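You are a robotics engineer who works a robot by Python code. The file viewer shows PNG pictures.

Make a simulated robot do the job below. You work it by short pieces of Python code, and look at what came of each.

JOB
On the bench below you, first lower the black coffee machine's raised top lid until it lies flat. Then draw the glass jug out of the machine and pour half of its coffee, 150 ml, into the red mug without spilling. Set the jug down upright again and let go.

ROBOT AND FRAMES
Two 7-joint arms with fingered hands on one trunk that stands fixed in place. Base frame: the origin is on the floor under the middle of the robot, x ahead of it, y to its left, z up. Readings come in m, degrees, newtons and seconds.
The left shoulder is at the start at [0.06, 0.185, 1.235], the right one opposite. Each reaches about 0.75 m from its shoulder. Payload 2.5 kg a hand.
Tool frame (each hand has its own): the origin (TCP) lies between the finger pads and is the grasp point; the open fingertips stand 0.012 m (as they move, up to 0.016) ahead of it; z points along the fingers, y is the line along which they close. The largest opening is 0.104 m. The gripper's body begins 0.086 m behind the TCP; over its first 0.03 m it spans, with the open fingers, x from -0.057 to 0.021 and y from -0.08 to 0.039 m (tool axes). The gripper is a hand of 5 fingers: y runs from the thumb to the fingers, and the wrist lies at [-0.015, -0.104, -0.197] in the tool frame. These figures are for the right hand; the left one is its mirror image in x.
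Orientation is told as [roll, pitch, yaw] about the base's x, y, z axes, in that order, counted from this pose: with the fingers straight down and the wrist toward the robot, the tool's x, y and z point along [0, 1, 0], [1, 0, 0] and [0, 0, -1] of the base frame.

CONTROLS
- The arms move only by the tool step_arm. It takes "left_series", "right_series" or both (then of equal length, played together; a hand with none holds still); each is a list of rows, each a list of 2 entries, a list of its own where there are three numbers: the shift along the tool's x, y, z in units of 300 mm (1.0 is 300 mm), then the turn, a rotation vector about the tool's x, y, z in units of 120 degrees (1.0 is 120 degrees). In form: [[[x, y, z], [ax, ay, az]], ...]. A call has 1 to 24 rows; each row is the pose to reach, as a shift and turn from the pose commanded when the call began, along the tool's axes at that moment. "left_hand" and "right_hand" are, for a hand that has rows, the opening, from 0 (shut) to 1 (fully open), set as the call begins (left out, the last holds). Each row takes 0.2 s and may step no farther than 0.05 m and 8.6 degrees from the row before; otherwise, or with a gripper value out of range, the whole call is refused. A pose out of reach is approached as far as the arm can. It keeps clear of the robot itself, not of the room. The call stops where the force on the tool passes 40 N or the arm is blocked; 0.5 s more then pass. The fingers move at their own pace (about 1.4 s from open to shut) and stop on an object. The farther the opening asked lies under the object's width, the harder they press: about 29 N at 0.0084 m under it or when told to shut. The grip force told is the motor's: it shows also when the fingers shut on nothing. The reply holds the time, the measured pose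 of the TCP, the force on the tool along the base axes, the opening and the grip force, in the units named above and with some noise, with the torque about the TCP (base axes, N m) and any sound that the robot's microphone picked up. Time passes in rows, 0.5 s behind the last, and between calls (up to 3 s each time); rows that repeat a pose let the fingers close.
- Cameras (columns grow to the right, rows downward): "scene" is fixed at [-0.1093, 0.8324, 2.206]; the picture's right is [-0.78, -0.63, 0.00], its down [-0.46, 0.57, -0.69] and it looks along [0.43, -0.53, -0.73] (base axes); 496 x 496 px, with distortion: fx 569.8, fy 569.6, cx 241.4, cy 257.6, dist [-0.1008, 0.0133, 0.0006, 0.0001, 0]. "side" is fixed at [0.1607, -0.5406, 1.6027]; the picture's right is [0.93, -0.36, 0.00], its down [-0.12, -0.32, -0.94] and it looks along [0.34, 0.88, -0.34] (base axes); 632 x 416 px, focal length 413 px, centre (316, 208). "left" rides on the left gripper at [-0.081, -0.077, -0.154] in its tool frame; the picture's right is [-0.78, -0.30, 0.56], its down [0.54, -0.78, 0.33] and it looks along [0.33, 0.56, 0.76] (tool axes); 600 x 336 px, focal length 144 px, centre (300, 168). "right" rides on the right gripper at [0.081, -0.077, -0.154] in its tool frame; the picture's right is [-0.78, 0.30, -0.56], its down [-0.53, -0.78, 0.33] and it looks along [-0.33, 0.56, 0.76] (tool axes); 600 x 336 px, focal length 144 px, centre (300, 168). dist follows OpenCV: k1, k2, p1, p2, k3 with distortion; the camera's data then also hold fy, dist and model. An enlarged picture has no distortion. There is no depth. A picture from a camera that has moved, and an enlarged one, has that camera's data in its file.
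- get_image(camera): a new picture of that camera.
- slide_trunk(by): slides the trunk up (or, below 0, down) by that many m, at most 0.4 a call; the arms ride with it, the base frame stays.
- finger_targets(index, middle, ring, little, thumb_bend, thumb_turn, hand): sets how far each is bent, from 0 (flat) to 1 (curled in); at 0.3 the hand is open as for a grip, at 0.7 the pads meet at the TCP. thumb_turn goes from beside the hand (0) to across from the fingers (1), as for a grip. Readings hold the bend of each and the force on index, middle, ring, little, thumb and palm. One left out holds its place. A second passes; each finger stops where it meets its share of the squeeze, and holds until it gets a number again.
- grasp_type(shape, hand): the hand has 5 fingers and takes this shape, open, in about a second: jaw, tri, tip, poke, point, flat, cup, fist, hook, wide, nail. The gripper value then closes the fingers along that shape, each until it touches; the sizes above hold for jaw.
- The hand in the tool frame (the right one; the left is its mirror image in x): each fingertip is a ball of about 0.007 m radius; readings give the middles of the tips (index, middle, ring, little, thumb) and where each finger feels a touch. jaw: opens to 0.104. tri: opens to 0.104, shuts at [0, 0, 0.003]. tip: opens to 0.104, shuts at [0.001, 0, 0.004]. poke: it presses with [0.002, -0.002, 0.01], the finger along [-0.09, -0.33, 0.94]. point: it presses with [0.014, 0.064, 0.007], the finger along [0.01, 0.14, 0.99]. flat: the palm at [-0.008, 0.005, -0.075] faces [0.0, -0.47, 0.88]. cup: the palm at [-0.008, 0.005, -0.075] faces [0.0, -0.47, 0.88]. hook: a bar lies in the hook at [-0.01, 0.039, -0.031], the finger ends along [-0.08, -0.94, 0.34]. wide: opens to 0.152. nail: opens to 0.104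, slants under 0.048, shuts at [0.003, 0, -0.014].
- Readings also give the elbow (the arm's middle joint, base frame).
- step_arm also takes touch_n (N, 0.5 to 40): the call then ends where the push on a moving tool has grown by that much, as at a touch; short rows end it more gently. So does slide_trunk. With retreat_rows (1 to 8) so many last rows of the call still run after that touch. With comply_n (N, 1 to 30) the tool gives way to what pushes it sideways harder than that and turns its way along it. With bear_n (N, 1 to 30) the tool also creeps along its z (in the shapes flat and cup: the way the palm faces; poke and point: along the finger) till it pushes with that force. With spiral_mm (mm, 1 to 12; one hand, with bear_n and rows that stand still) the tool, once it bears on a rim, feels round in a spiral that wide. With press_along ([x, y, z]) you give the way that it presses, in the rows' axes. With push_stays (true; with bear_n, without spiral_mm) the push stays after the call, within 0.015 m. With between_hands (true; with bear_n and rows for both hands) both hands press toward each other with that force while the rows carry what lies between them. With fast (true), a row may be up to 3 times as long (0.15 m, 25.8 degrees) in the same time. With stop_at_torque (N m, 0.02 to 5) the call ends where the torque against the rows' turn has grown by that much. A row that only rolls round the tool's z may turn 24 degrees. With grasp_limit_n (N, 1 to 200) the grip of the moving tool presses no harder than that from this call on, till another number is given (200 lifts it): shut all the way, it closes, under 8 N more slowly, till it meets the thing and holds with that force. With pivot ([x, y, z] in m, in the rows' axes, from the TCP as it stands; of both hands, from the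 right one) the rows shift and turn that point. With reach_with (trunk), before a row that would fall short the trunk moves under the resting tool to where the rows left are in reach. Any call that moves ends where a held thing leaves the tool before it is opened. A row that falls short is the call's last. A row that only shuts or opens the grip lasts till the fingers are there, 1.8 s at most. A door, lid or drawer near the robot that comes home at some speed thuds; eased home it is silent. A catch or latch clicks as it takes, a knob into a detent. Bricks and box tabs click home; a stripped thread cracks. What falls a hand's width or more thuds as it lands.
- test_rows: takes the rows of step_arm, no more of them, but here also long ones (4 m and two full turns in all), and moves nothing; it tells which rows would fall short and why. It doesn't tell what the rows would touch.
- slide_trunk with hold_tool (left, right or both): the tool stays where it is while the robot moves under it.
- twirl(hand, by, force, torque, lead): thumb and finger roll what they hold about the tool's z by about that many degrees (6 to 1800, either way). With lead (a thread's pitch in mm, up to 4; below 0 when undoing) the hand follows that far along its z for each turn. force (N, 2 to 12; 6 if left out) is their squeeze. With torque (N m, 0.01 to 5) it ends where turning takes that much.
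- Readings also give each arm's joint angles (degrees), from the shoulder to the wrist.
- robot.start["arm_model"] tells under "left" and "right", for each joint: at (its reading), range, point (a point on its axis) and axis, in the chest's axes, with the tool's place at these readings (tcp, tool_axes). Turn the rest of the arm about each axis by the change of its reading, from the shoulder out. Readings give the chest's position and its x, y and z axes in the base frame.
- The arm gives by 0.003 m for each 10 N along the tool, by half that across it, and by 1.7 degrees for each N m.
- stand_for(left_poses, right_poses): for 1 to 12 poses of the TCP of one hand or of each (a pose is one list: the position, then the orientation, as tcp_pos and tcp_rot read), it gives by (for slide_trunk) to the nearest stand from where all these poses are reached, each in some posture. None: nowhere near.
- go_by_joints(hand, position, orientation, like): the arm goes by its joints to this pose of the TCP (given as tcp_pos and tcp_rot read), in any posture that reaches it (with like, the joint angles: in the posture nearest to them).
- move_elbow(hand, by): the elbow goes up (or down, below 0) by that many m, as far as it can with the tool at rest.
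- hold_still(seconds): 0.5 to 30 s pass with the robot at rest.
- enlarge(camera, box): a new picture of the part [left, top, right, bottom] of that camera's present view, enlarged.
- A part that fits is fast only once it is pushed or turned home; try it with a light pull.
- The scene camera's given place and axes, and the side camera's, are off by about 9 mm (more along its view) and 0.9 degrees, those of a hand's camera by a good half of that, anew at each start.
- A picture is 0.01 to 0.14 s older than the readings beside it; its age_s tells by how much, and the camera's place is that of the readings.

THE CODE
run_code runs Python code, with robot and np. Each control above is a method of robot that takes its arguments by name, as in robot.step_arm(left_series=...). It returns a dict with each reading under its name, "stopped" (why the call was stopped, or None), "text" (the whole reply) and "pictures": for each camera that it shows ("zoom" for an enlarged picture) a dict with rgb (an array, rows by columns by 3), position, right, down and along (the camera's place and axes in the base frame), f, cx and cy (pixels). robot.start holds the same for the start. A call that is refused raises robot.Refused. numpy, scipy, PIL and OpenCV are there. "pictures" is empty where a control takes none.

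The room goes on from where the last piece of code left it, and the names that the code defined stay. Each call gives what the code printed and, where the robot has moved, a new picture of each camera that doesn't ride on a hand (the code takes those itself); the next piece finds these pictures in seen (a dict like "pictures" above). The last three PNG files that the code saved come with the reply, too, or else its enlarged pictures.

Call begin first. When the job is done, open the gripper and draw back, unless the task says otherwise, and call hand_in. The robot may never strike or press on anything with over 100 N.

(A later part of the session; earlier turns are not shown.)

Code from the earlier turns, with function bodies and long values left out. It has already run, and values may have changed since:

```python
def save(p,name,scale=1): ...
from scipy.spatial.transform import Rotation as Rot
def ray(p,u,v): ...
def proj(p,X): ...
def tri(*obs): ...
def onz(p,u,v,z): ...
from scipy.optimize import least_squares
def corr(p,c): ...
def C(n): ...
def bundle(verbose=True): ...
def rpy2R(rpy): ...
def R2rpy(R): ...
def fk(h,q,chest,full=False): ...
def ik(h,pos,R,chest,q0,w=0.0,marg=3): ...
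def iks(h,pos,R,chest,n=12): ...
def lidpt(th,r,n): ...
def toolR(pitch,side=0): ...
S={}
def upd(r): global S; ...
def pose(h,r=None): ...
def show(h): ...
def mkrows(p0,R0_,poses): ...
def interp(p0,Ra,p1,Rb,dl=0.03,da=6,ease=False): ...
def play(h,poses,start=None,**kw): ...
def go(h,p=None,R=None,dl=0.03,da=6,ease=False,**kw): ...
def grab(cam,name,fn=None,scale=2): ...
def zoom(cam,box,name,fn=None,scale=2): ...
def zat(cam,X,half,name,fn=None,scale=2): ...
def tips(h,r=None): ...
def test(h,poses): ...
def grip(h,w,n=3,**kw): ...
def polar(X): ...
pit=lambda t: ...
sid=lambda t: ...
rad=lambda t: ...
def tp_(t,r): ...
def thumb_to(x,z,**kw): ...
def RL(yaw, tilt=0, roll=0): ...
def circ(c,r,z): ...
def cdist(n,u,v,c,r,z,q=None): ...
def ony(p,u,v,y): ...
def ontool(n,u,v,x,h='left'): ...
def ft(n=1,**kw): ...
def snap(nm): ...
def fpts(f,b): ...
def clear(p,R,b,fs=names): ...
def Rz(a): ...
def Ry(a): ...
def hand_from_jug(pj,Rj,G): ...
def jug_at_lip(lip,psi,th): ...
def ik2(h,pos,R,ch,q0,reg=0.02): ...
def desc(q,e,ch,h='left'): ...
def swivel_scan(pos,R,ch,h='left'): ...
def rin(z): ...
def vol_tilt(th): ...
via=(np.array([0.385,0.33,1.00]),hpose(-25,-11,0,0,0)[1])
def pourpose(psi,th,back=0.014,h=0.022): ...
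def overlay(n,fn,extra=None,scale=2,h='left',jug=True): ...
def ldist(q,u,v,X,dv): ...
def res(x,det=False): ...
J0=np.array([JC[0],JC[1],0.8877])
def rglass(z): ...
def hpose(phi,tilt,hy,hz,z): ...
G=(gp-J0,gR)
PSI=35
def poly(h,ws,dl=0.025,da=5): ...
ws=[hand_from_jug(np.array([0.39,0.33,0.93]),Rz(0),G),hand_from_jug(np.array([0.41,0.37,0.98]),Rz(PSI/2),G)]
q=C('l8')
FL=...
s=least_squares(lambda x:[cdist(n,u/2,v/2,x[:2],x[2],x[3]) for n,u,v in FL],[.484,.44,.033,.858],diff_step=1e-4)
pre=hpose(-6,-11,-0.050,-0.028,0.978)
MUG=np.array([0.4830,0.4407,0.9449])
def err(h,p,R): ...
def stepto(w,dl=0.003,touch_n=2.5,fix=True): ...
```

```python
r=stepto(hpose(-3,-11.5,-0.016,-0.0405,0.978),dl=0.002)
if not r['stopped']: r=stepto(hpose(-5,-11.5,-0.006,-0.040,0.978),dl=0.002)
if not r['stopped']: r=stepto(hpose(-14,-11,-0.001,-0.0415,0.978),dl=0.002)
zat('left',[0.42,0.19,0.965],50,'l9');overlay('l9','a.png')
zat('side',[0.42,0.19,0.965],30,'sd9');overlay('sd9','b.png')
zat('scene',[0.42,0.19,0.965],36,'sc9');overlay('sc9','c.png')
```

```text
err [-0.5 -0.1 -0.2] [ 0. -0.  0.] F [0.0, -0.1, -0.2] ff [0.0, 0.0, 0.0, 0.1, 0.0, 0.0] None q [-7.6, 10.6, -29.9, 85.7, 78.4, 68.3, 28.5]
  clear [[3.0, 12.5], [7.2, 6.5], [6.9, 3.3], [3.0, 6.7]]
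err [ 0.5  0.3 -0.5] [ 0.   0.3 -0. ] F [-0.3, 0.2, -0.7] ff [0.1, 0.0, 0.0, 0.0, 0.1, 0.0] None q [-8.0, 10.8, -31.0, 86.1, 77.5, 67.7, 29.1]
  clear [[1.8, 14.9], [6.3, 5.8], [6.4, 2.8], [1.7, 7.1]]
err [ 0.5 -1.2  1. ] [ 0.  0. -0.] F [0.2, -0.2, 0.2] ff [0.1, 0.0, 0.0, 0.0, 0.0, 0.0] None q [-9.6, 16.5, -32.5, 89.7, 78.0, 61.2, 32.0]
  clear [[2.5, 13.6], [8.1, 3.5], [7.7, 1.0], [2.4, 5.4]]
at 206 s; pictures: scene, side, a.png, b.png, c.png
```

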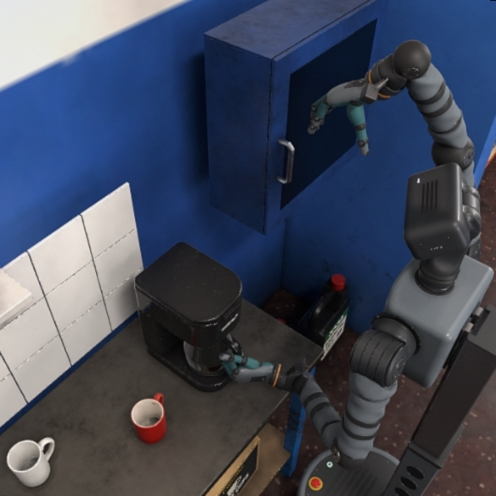

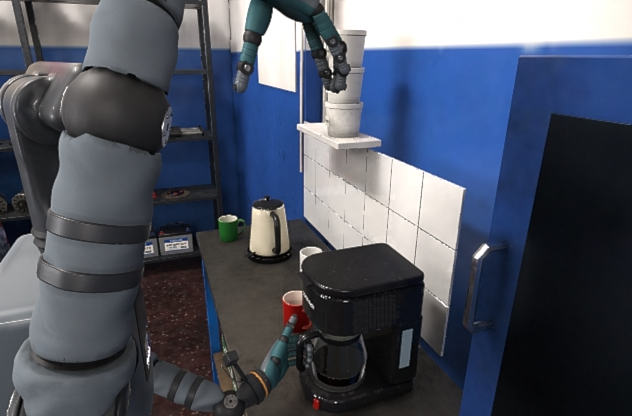

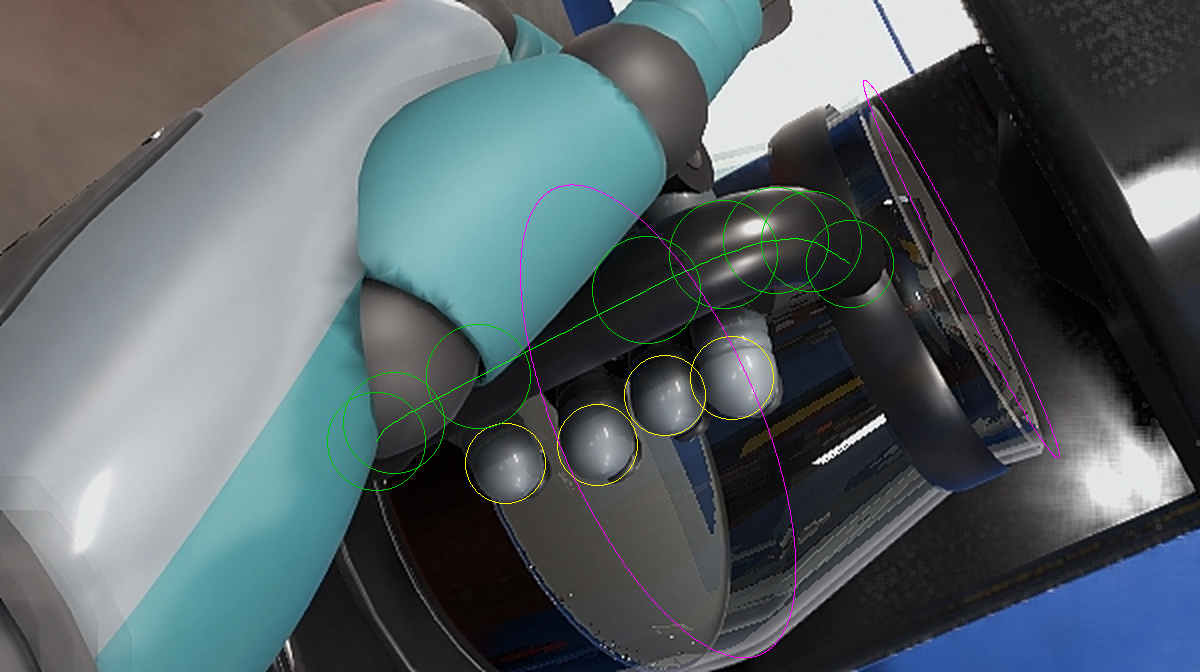

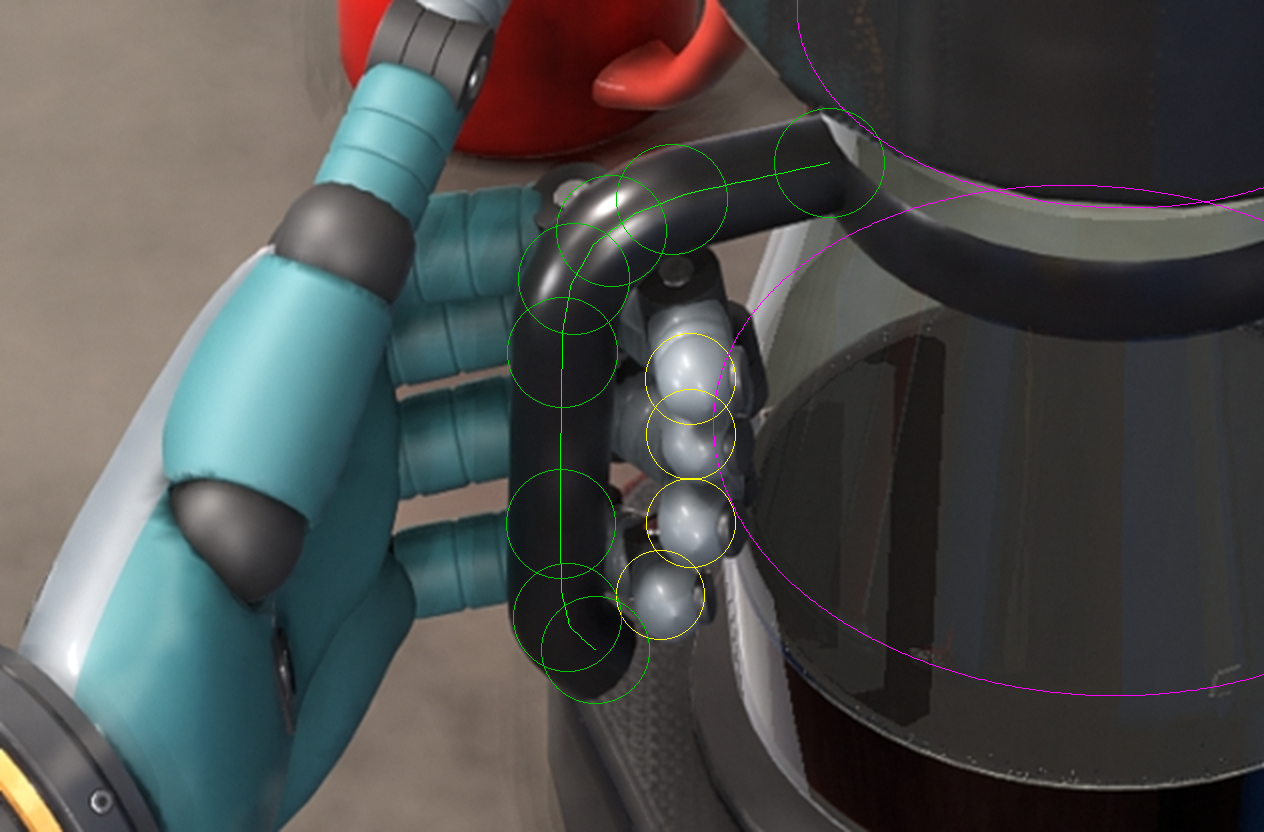

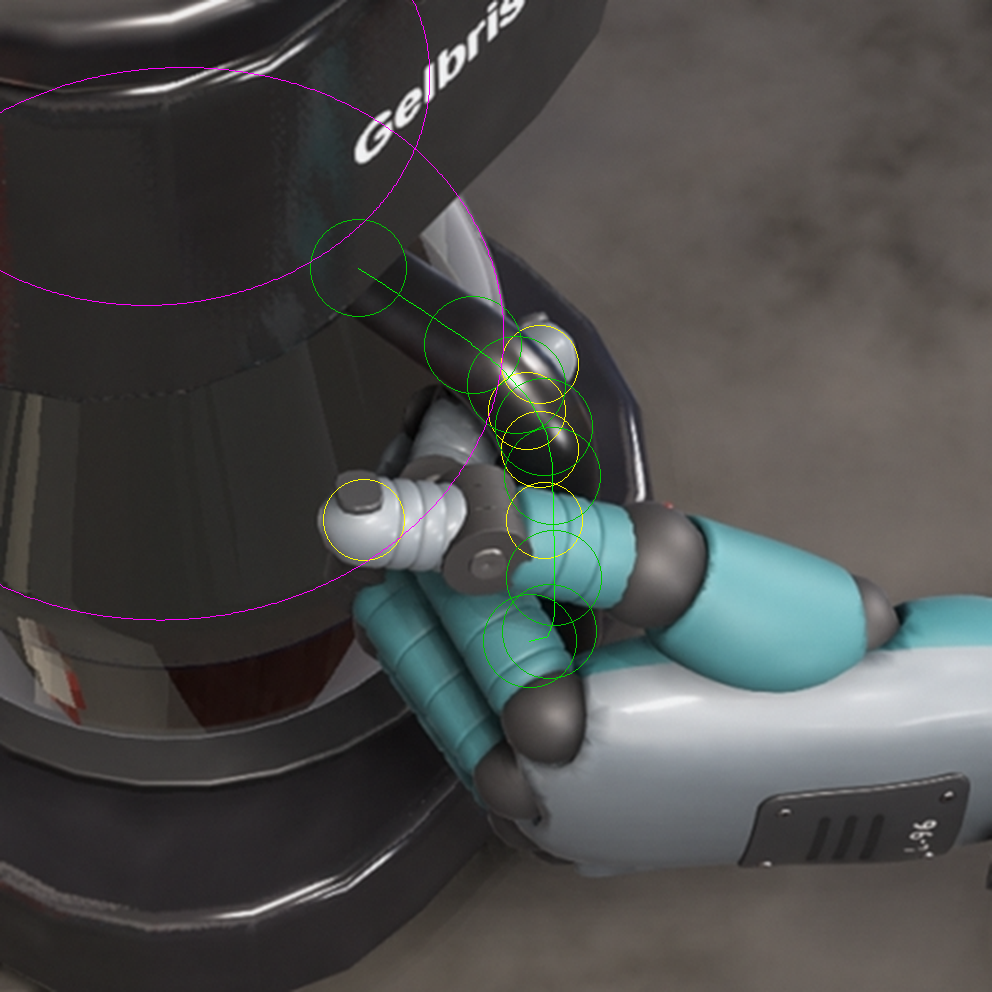

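```python
def bestpose(b,phi,tilt=-10.5,z=0.9785):
    best=max(((clear(*hpose(phi,tilt,hy,hz,z),b).min(),hy,hz) for hy in np.arange(-0.004,0.0071,0.001) for hz in np.arange(-0.058,-0.039,0.001)))
    return best
for b,phi in ((0.84,-17),(0.86,-19),(0.88,-20),(0.90,-20),(0.92,-20)):
    c,hy,hz=bestpose(b,phi);print(b,round(c,4),hy,hz)
    ft(1,index=b,middle=b,ring=b,little=b);print('   ',S['left_bend'],S['left_finger forces'],S['left_wrist_force'],S.get('left_touch'))
    r=go('left',*hpose(phi,-10.5,hy,hz,0.9785),dl=0.0015,da=1.5,touch_n=3)
    print('   ',*err('left',*hpose(phi,-10.5,hy,hz,0.9785)),S['left_finger forces'],S['left_wrist_force'],S.get('left_touch'))
    if r['stopped']: break
print(S['left_fingertips'])
zat('left',[0.42,0.19,0.965],50,'l9');overlay('l9','a.png')
zat('side',[0.44,0.19,0.955],38,'sd9');overlay('sd9','b.png')
```

```text
0.84 0.0018 0.0 -0.04399999999999999
    [0.84, 0.84, 0.84, 0.84, 0.77, 0.14] [0.9, 0.1, 0.0, 0.1, 0.0, 0.1] [0.5, 0.8, -1.6] [[-0.0118, 0.0029, -0.0285], None, None, None, None]
    [2.1 1.2 0.5] [ 0.1  0.2 -0.1] [0.8, 0.0, 0.0, 0.0, 0.0, 0.0] [0.8, 0.0, -0.8] [[-0.0127, 0.0026, -0.0273], None, None, None, None]
0.86 0.0017 -0.001 -0.04699999999999999
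    [0.86, 0.86, 0.86, 0.85, 0.77, 0.14] [1.4, 0.0, 0.0, 0.0, 0.0, 0.0] [1.2, -0.8, -1.0] [[-0.0116, 0.0006, -0.0307], None, None, None, None]
    [-0.4  0.5 -1. ] [-0.  -0.1  0.3] [0.1, 0.1, 0.0, 0.0, 0.0, 0.0] [0.0, 0.1, -0.9] None
0.88 0.0016 0.001 -0.048999999999999995
    [0.88, 0.88, 0.88, 0.88, 0.77, 0.14] [0.1, 0.0, 0.0, 0.0, 0.0, 0.0] [-0.4, 0.2, -0.2] None
    [ 1.7 -2.4  1. ] [ 0.  -0.2 -0.4] [0.1, 0.0, 0.1, 0.0, 0.0, 0.0] [1.1, 0.5, -0.2] None
0.9 0.0011 0.002 -0.049999999999999996
    [0.9, 0.9, 0.9, 0.9, 0.77, 0.14] [0.2, 0.1, 0.0, 0.5, 0.0, 0.0] [0.2, -0.8, -0.2] [None, None, None, [0.0381, -0.0091, -0.0495], None]
    [ 0.1  1.3 -1.5] [-0.3  0.1  0.2] [0.1, 0.0, 1.1, 0.0, 0.1, 0.0] [-0.7, 0.8, -0.5] [None, None, [0.032, 0.0231, -0.0285], None, None]
0.92 0.0001 0.003 -0.051
    [0.92, 0.92, 0.89, 0.92, 0.77, 0.14] [0.2, 0.0, 1.7, 0.1, 0.0, 0.1] [-1.6, 0.0, -0.4] [[-0.0078, 0.0013, -0.0346], None, [0.0319, 0.0261, -0.0273], None, None]
    [-1.3  0.   1.3] [-0.4  0.1  0.3] [0.0, 0.1, 2.1, 0.0, 0.1, 0.0] [-1.8, 0.2, 0.5] [None, None, [0.032, 0.0221, -0.028], None, None]
[[-0.0044, -0.015, -0.0438], [0.0089, -0.0143, -0.0434], [0.024, -0.0168, -0.0439], [0.0381, -0.0162, -0.0532], [-0.0482, 0.0478, -0.0409]]
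at 217 s; pictures: scene, side, a.png, b.png
```

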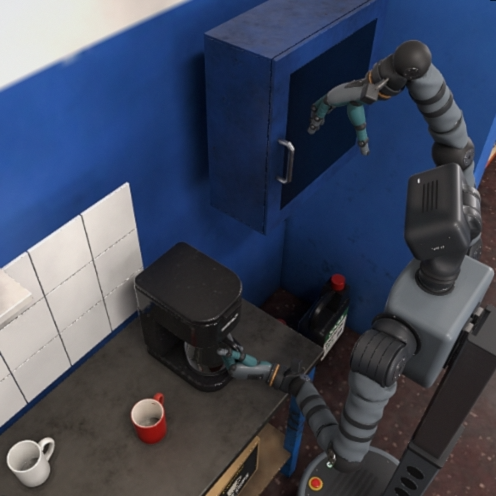

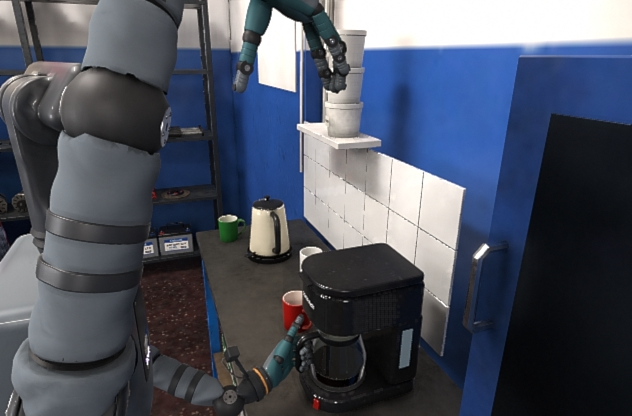

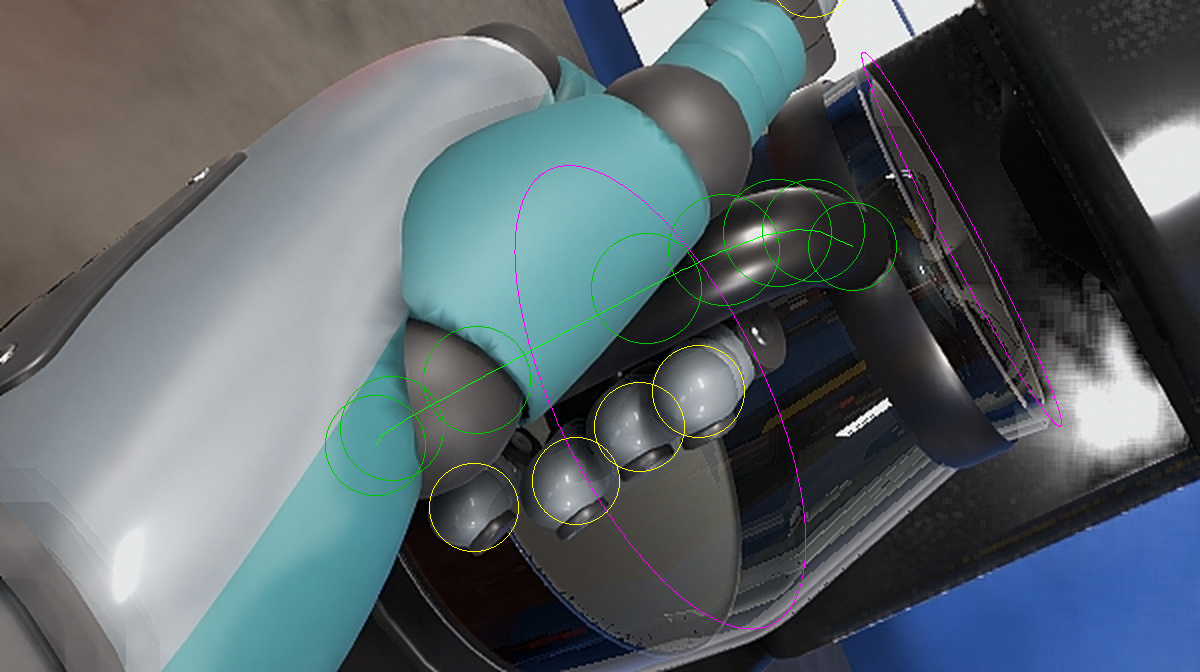

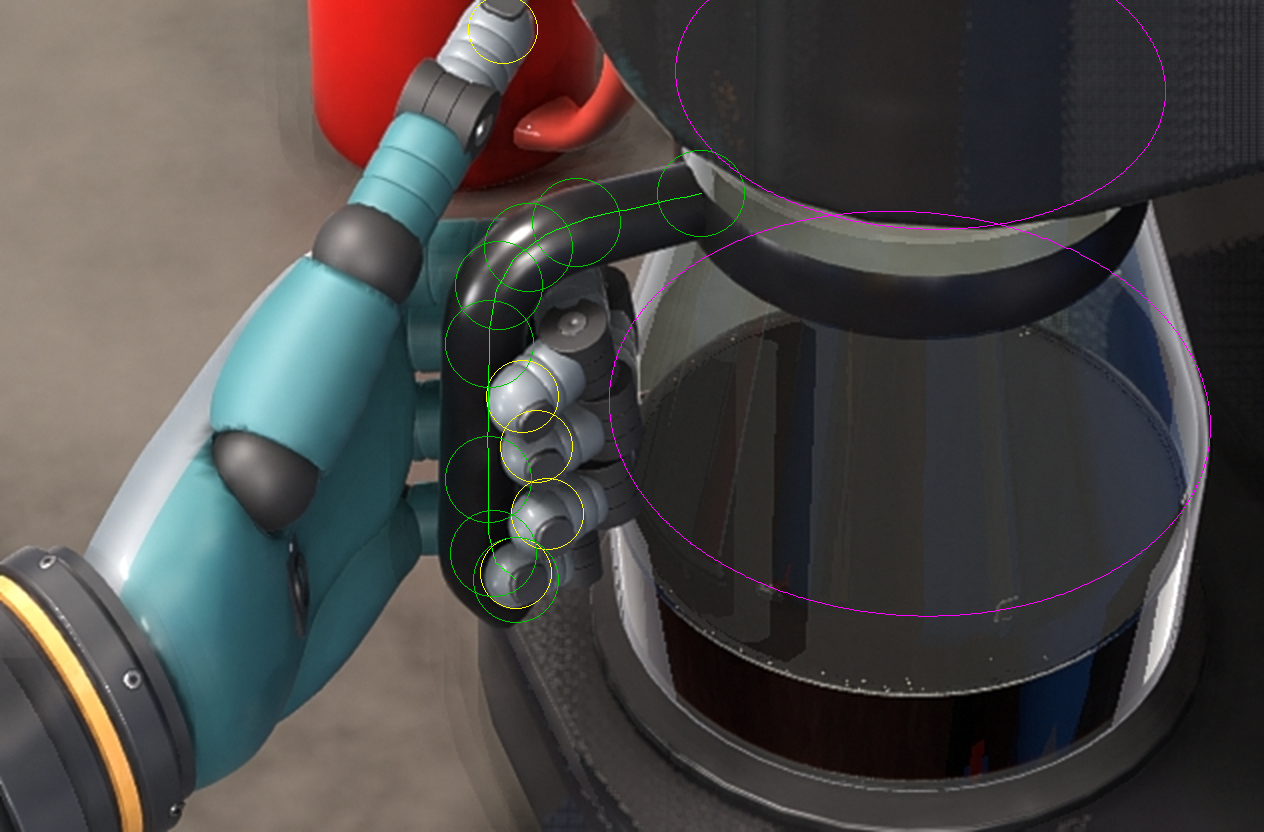

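```python
p,R=pose('left');go('left',p+[-0.001,0,0],R)
print(S['left_finger forces'])
for b in (0.95,1.0):
    ft(2,index=b,middle=b,ring=b,little=b);print(S['left_bend'],S['left_finger forces'],S['left_finger_force'],S['left_mean force'],S['left_ft_torque'],S.get('left_touch'))
print(S['left_fingertips'])
zat('left',[0.45,0.19,0.965],70,'l9');overlay('l9','a.png')
zat('side',[0.46,0.19,0.955],42,'sd9');overlay('sd9','b.png')
```

```text
[0.1, 0.1, 0.5, 0.0, 0.0, 0.0]
[0.96, 0.95, 0.93, 0.95, 0.77, 0.14] [4.2, 0.6, 9.3, 5.2, 0.0, 0.1] 9.3 [0.51, 0.99, 1.52] [0.35, 0.05, 0.08] [[-0.0046, -0.005, -0.0478], [0.0073, -0.007, -0.0507], [0.0316, 0.0235, -0.0283], [0.0492, 0.0099, -0.0599], None]
[0.98, 0.99, 1.0, 0.98, 0.77, 0.14] [3.4, 5.3, 6.3, 9.5, 0.0, 0.0] 13.0 [0.82, 1.84, 0.83] [0.47, 0.03, -0.09] [[-0.0058, -0.0058, -0.0519], [0.0112, -0.0081, -0.0548], [0.0328, 0.014, -0.0305], [0.048, 0.0087, -0.0618], None]
[[-0.0051, -0.0118, -0.0549], [0.0086, -0.0123, -0.0555], [0.0203, -0.0137, -0.0636], [0.037, -0.0153, -0.0644], [-0.0482, 0.0478, -0.0409]]
at 222 s; pictures: scene, side, a.png, b.png
```

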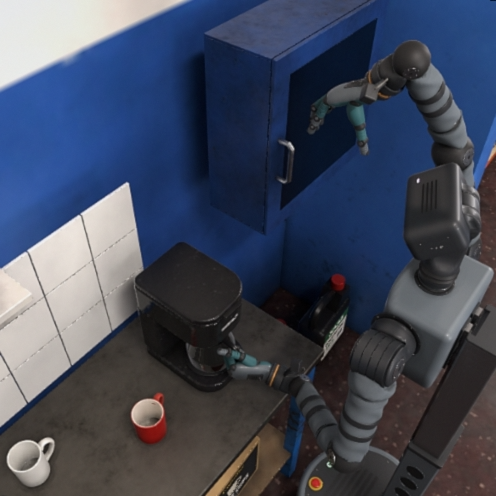

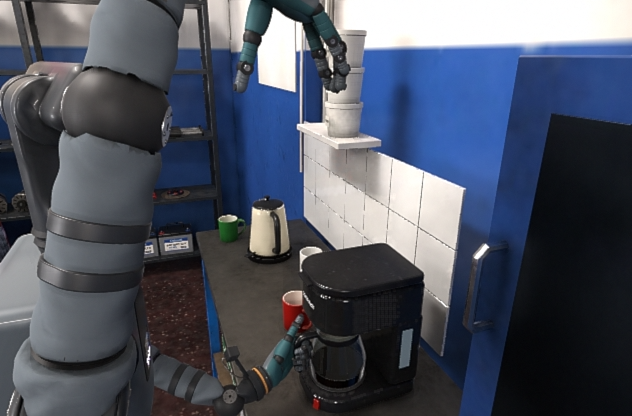

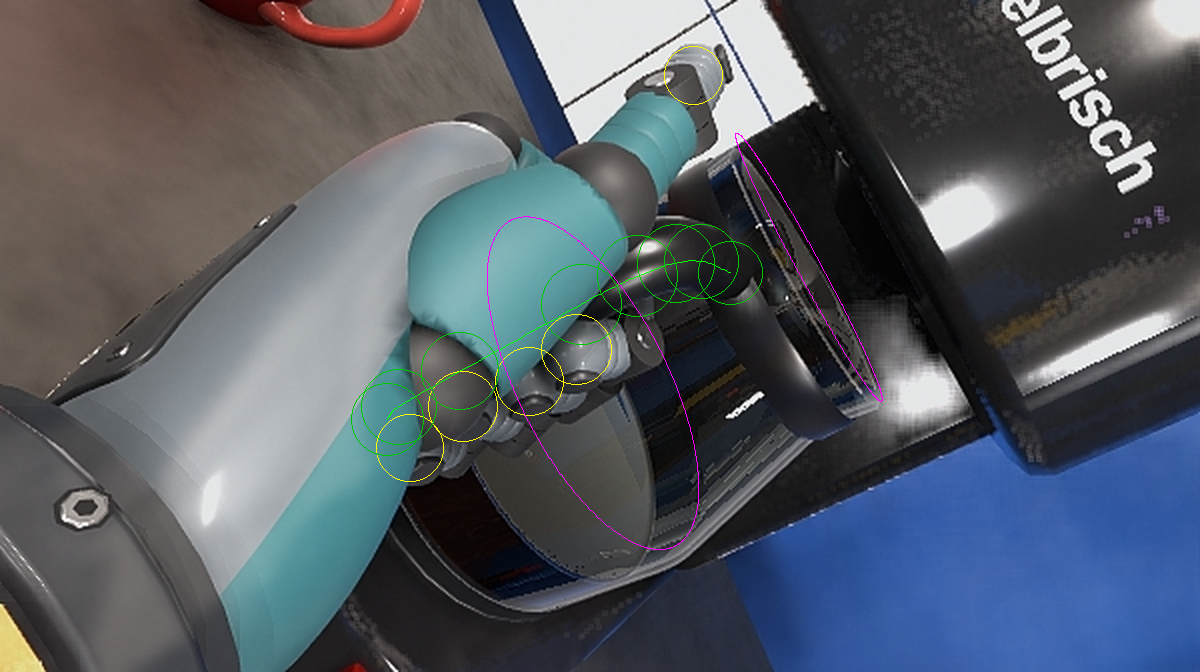

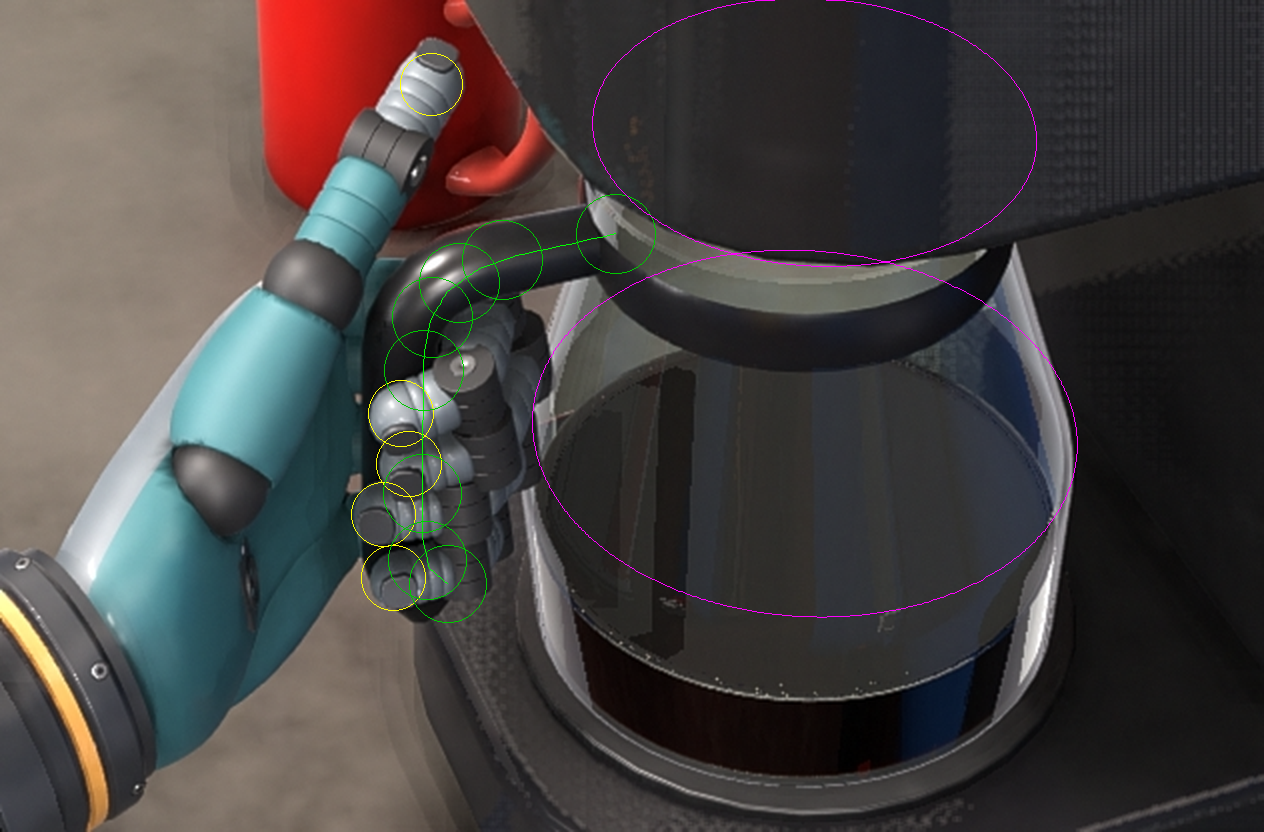

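```python
def Rx(a): return Rot.from_euler('x',a,degrees=True).as_matrix()
def about(h,piv,dR,shift=(0,0,0)):
    p,R=pose(h);piv=np.array(piv,float);return piv+dR@(p-piv)+np.array(shift),dR@R
def weigh(t=2):
    upd(robot.hold_still(seconds=t));print('meanF',S['left_mean force'],'T',S['left_ft_torque'],'ff',S['left_finger forces'],'bend',S['left_bend'][:4],'pos',S['left_tcp_pos'],S['left_tcp_rot'])
    return np.array(S['left_mean force'])
GRIP0=pose('left');print(GRIP0[0],tips('left')[4])
HGP=np.array([0.405,0.189,0.965])
go('left',*about('left',J0+[0,0,0.0],Rx(2),[0,0,0.002]),dl=0.001,da=0.5);weigh()
go('left',*about('left',HGP,Ry(-1.5),[0,0,0.002]),dl=0.001,da=0.5);weigh()
zat('left',[0.45,0.19,0.965],70,'l9');overlay('l9','a.png')
zat('side',[0.46,0.19,0.955],42,'sd9');overlay('sd9','b.png')
```

```text
[0.4544 0.1713 0.9855] [0.4247 0.2325 1.0262]
meanF [0.4, 1.05, -2.37] T [0.24, -0.08, 0.06] ff [4.8, 3.1, 8.8, 7.0, 0.0, 0.1] bend [1.0, 0.99, 1.0, 0.99] pos [0.4538, 0.1674, 0.9871] [-99.7, -2.3, 69.9]
meanF [0.06, 0.37, -3.85] T [0.08, 0.0, 0.01] ff [5.5, 0.0, 9.0, 4.6, 0.0, 0.0] bend [1.0, 0.99, 1.0, 0.99] pos [0.4526, 0.1689, 0.9891] [-101.1, -2.4, 70.0]
at 228 s; pictures: scene, side, a.png, b.png
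```

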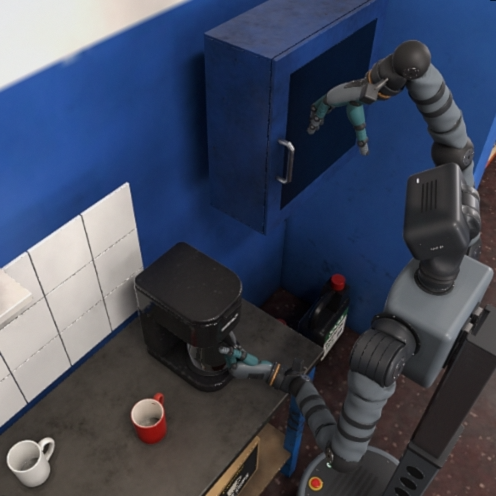

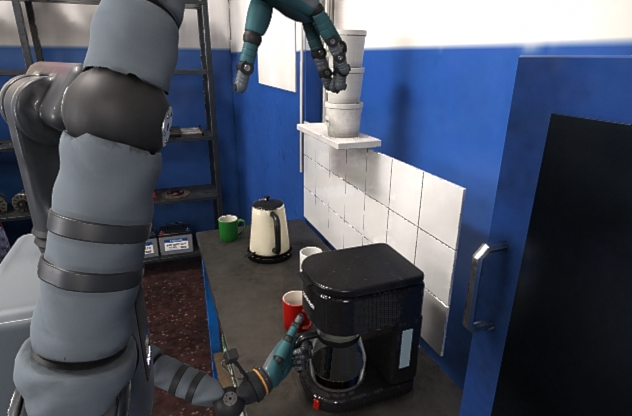

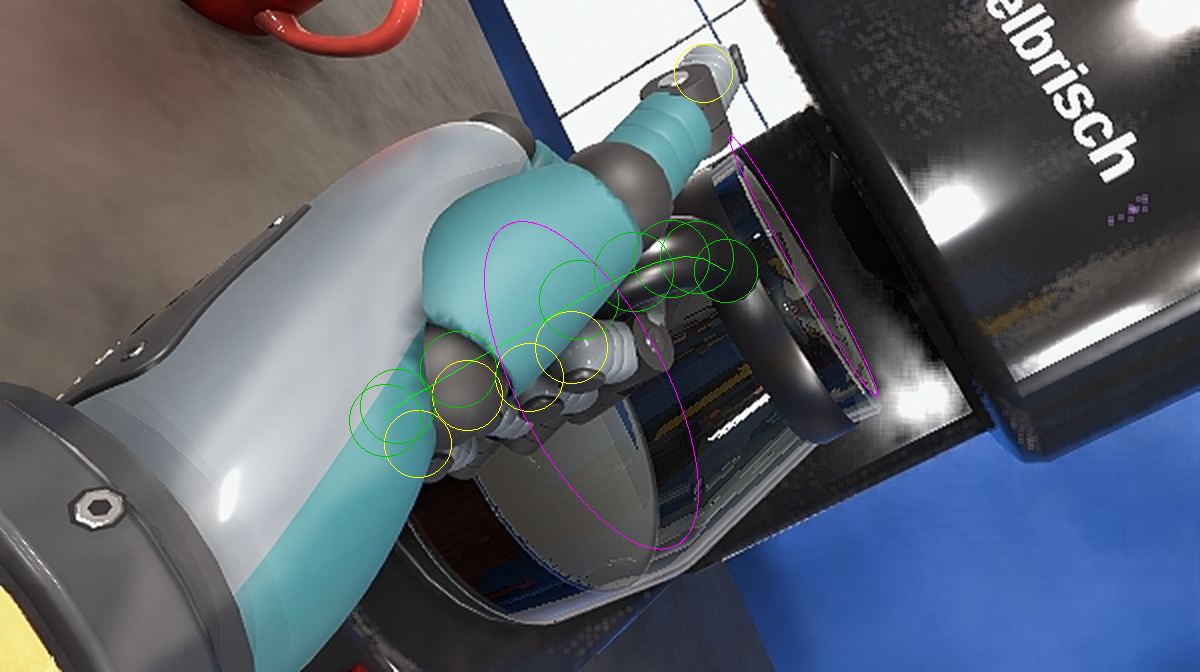

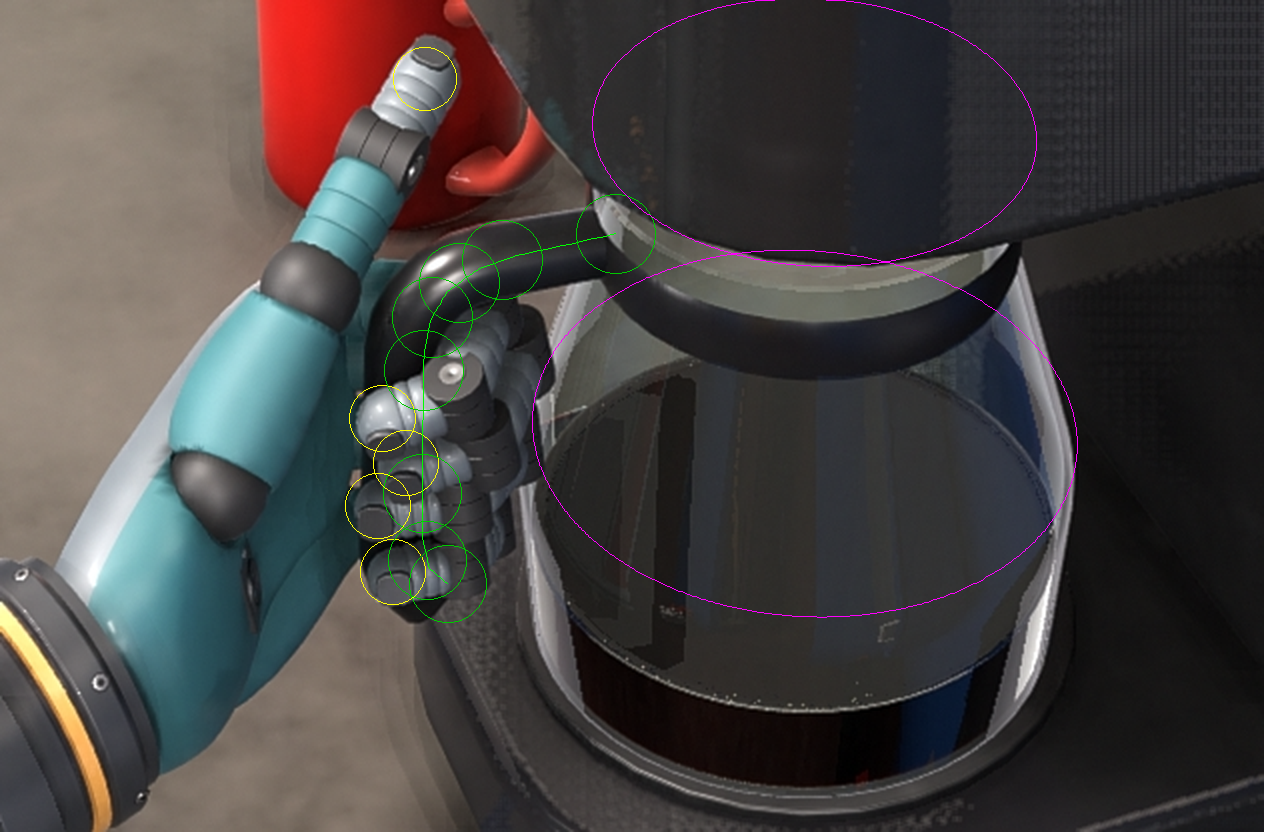

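```python
for i in range(3):
    go('left',*about('left',HGP,Ry(-2),[0,0,0.001]),dl=0.001,da=0.5);F=weigh()
print(tips('left')[4],S['left_fingertips'],S.get('left_touch'))
zat('left',[0.45,0.19,0.965],70,'l9');overlay('l9','a.png')
zat('side',[0.46,0.19,0.955],42,'sd9');overlay('sd9','b.png')
```

```text
meanF [-0.02, 0.39, -4.45] T [0.04, 0.05, 0.07] ff [9.0, 0.0, 13.2, 4.9, 0.1, 0.0] bend [1.0, 0.99, 1.0, 1.0] pos [0.4524, 0.1684, 0.9904] [-103.0, -3.4, 70.4]
meanF [0.07, 0.04, -6.33] T [-0.01, 0.2, -0.01] ff [14.5, 0.0, 16.6, 3.0, 0.0, 0.0] bend [1.0, 0.99, 1.0, 1.0] pos [0.451, 0.1668, 0.9951] [-104.8, -3.5, 70.2]
meanF [-0.01, 0.03, -6.82] T [-0.05, 0.24, -0.02] ff [15.6, 0.1, 14.4, 2.9, 0.1, 0.9] bend [1.0, 0.99, 1.0, 1.0] pos [0.4503, 0.1683, 0.999] [-106.8, -4.2, 70.2]
[0.4156 0.2288 1.0367] [[-0.0038, -0.0116, -0.0592], [0.0104, -0.0108, -0.0559], [0.0202, -0.0102, -0.0667], [0.0379, -0.0143, -0.0678], [-0.0482, 0.0478, -0.0409]] [[-0.0113, 0.0067, -0.0404], None, [0.0191, -0.0062, -0.0619], [0.0471, 0.0083, -0.0601], None]
at 239 s; pictures: scene, side, a.png, b.png
```

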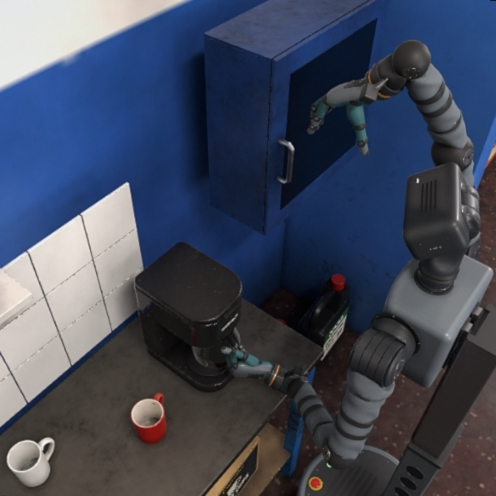

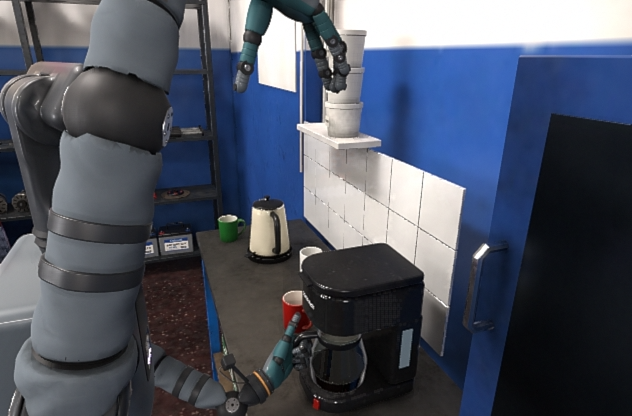

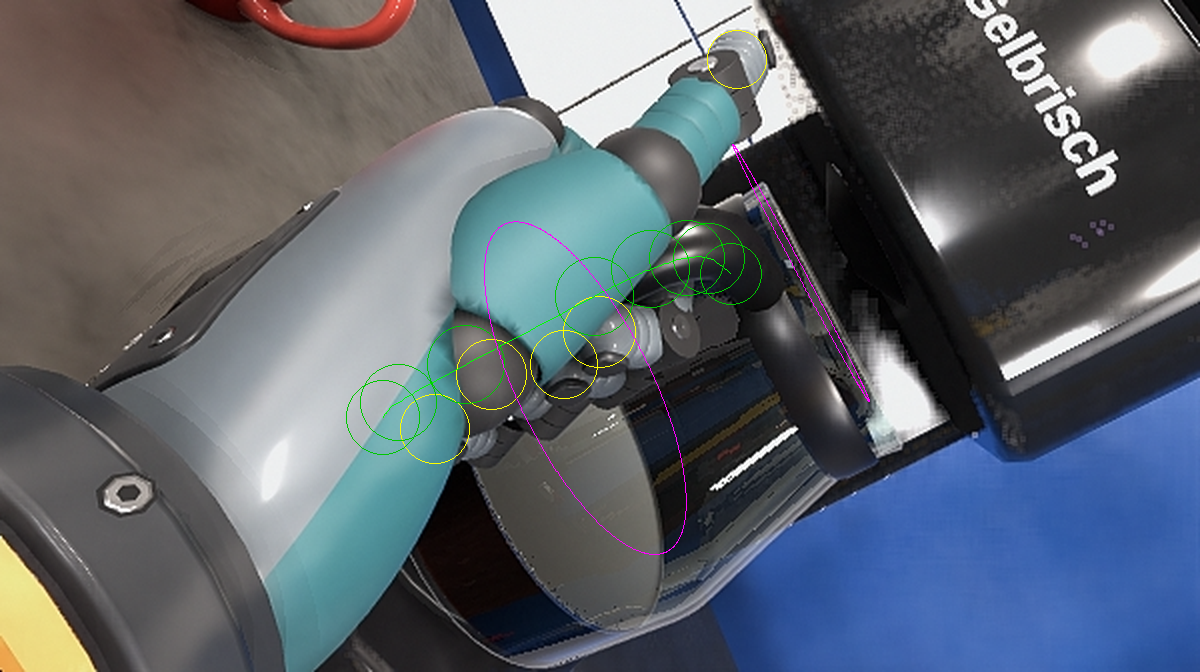

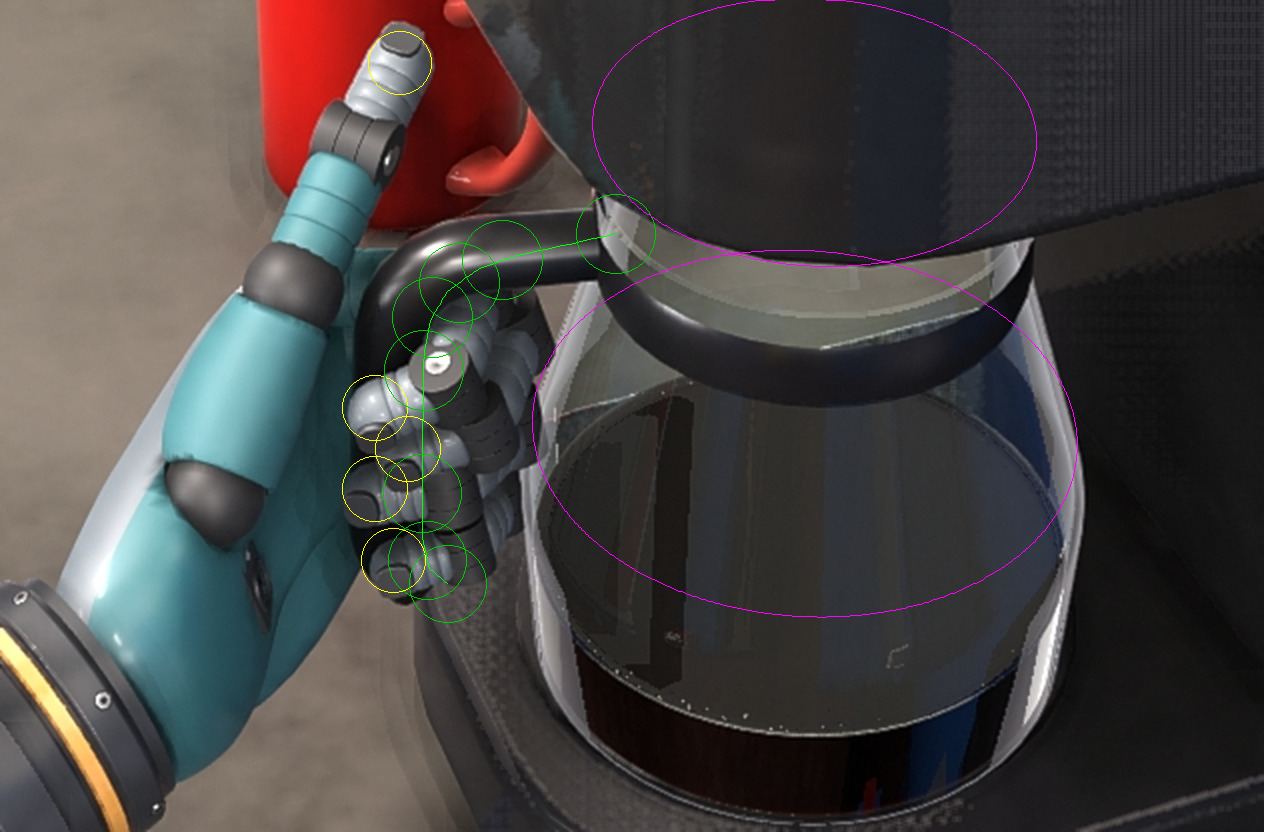

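```python
F=weigh(6)
zat('left',[0.47,0.17,0.965],70,'l10','a.png')
zat('side',[0.46,0.19,0.955],42,'sd10','b.png')
zat('scene',[0.47,0.18,0.95],50,'sc10','c.png')
```

```text
meanF [0.06, -0.07, -6.7] T [-0.05, 0.26, 0.01] ff [15.5, 0.1, 14.3, 3.0, 0.0, 0.9] bend [1.0, 0.99, 1.0, 1.0] pos [0.4503, 0.1683, 0.999] [-106.8, -4.2, 70.2]
at 245 s; pictures: scene, side, a.png, b.png, c.png
```

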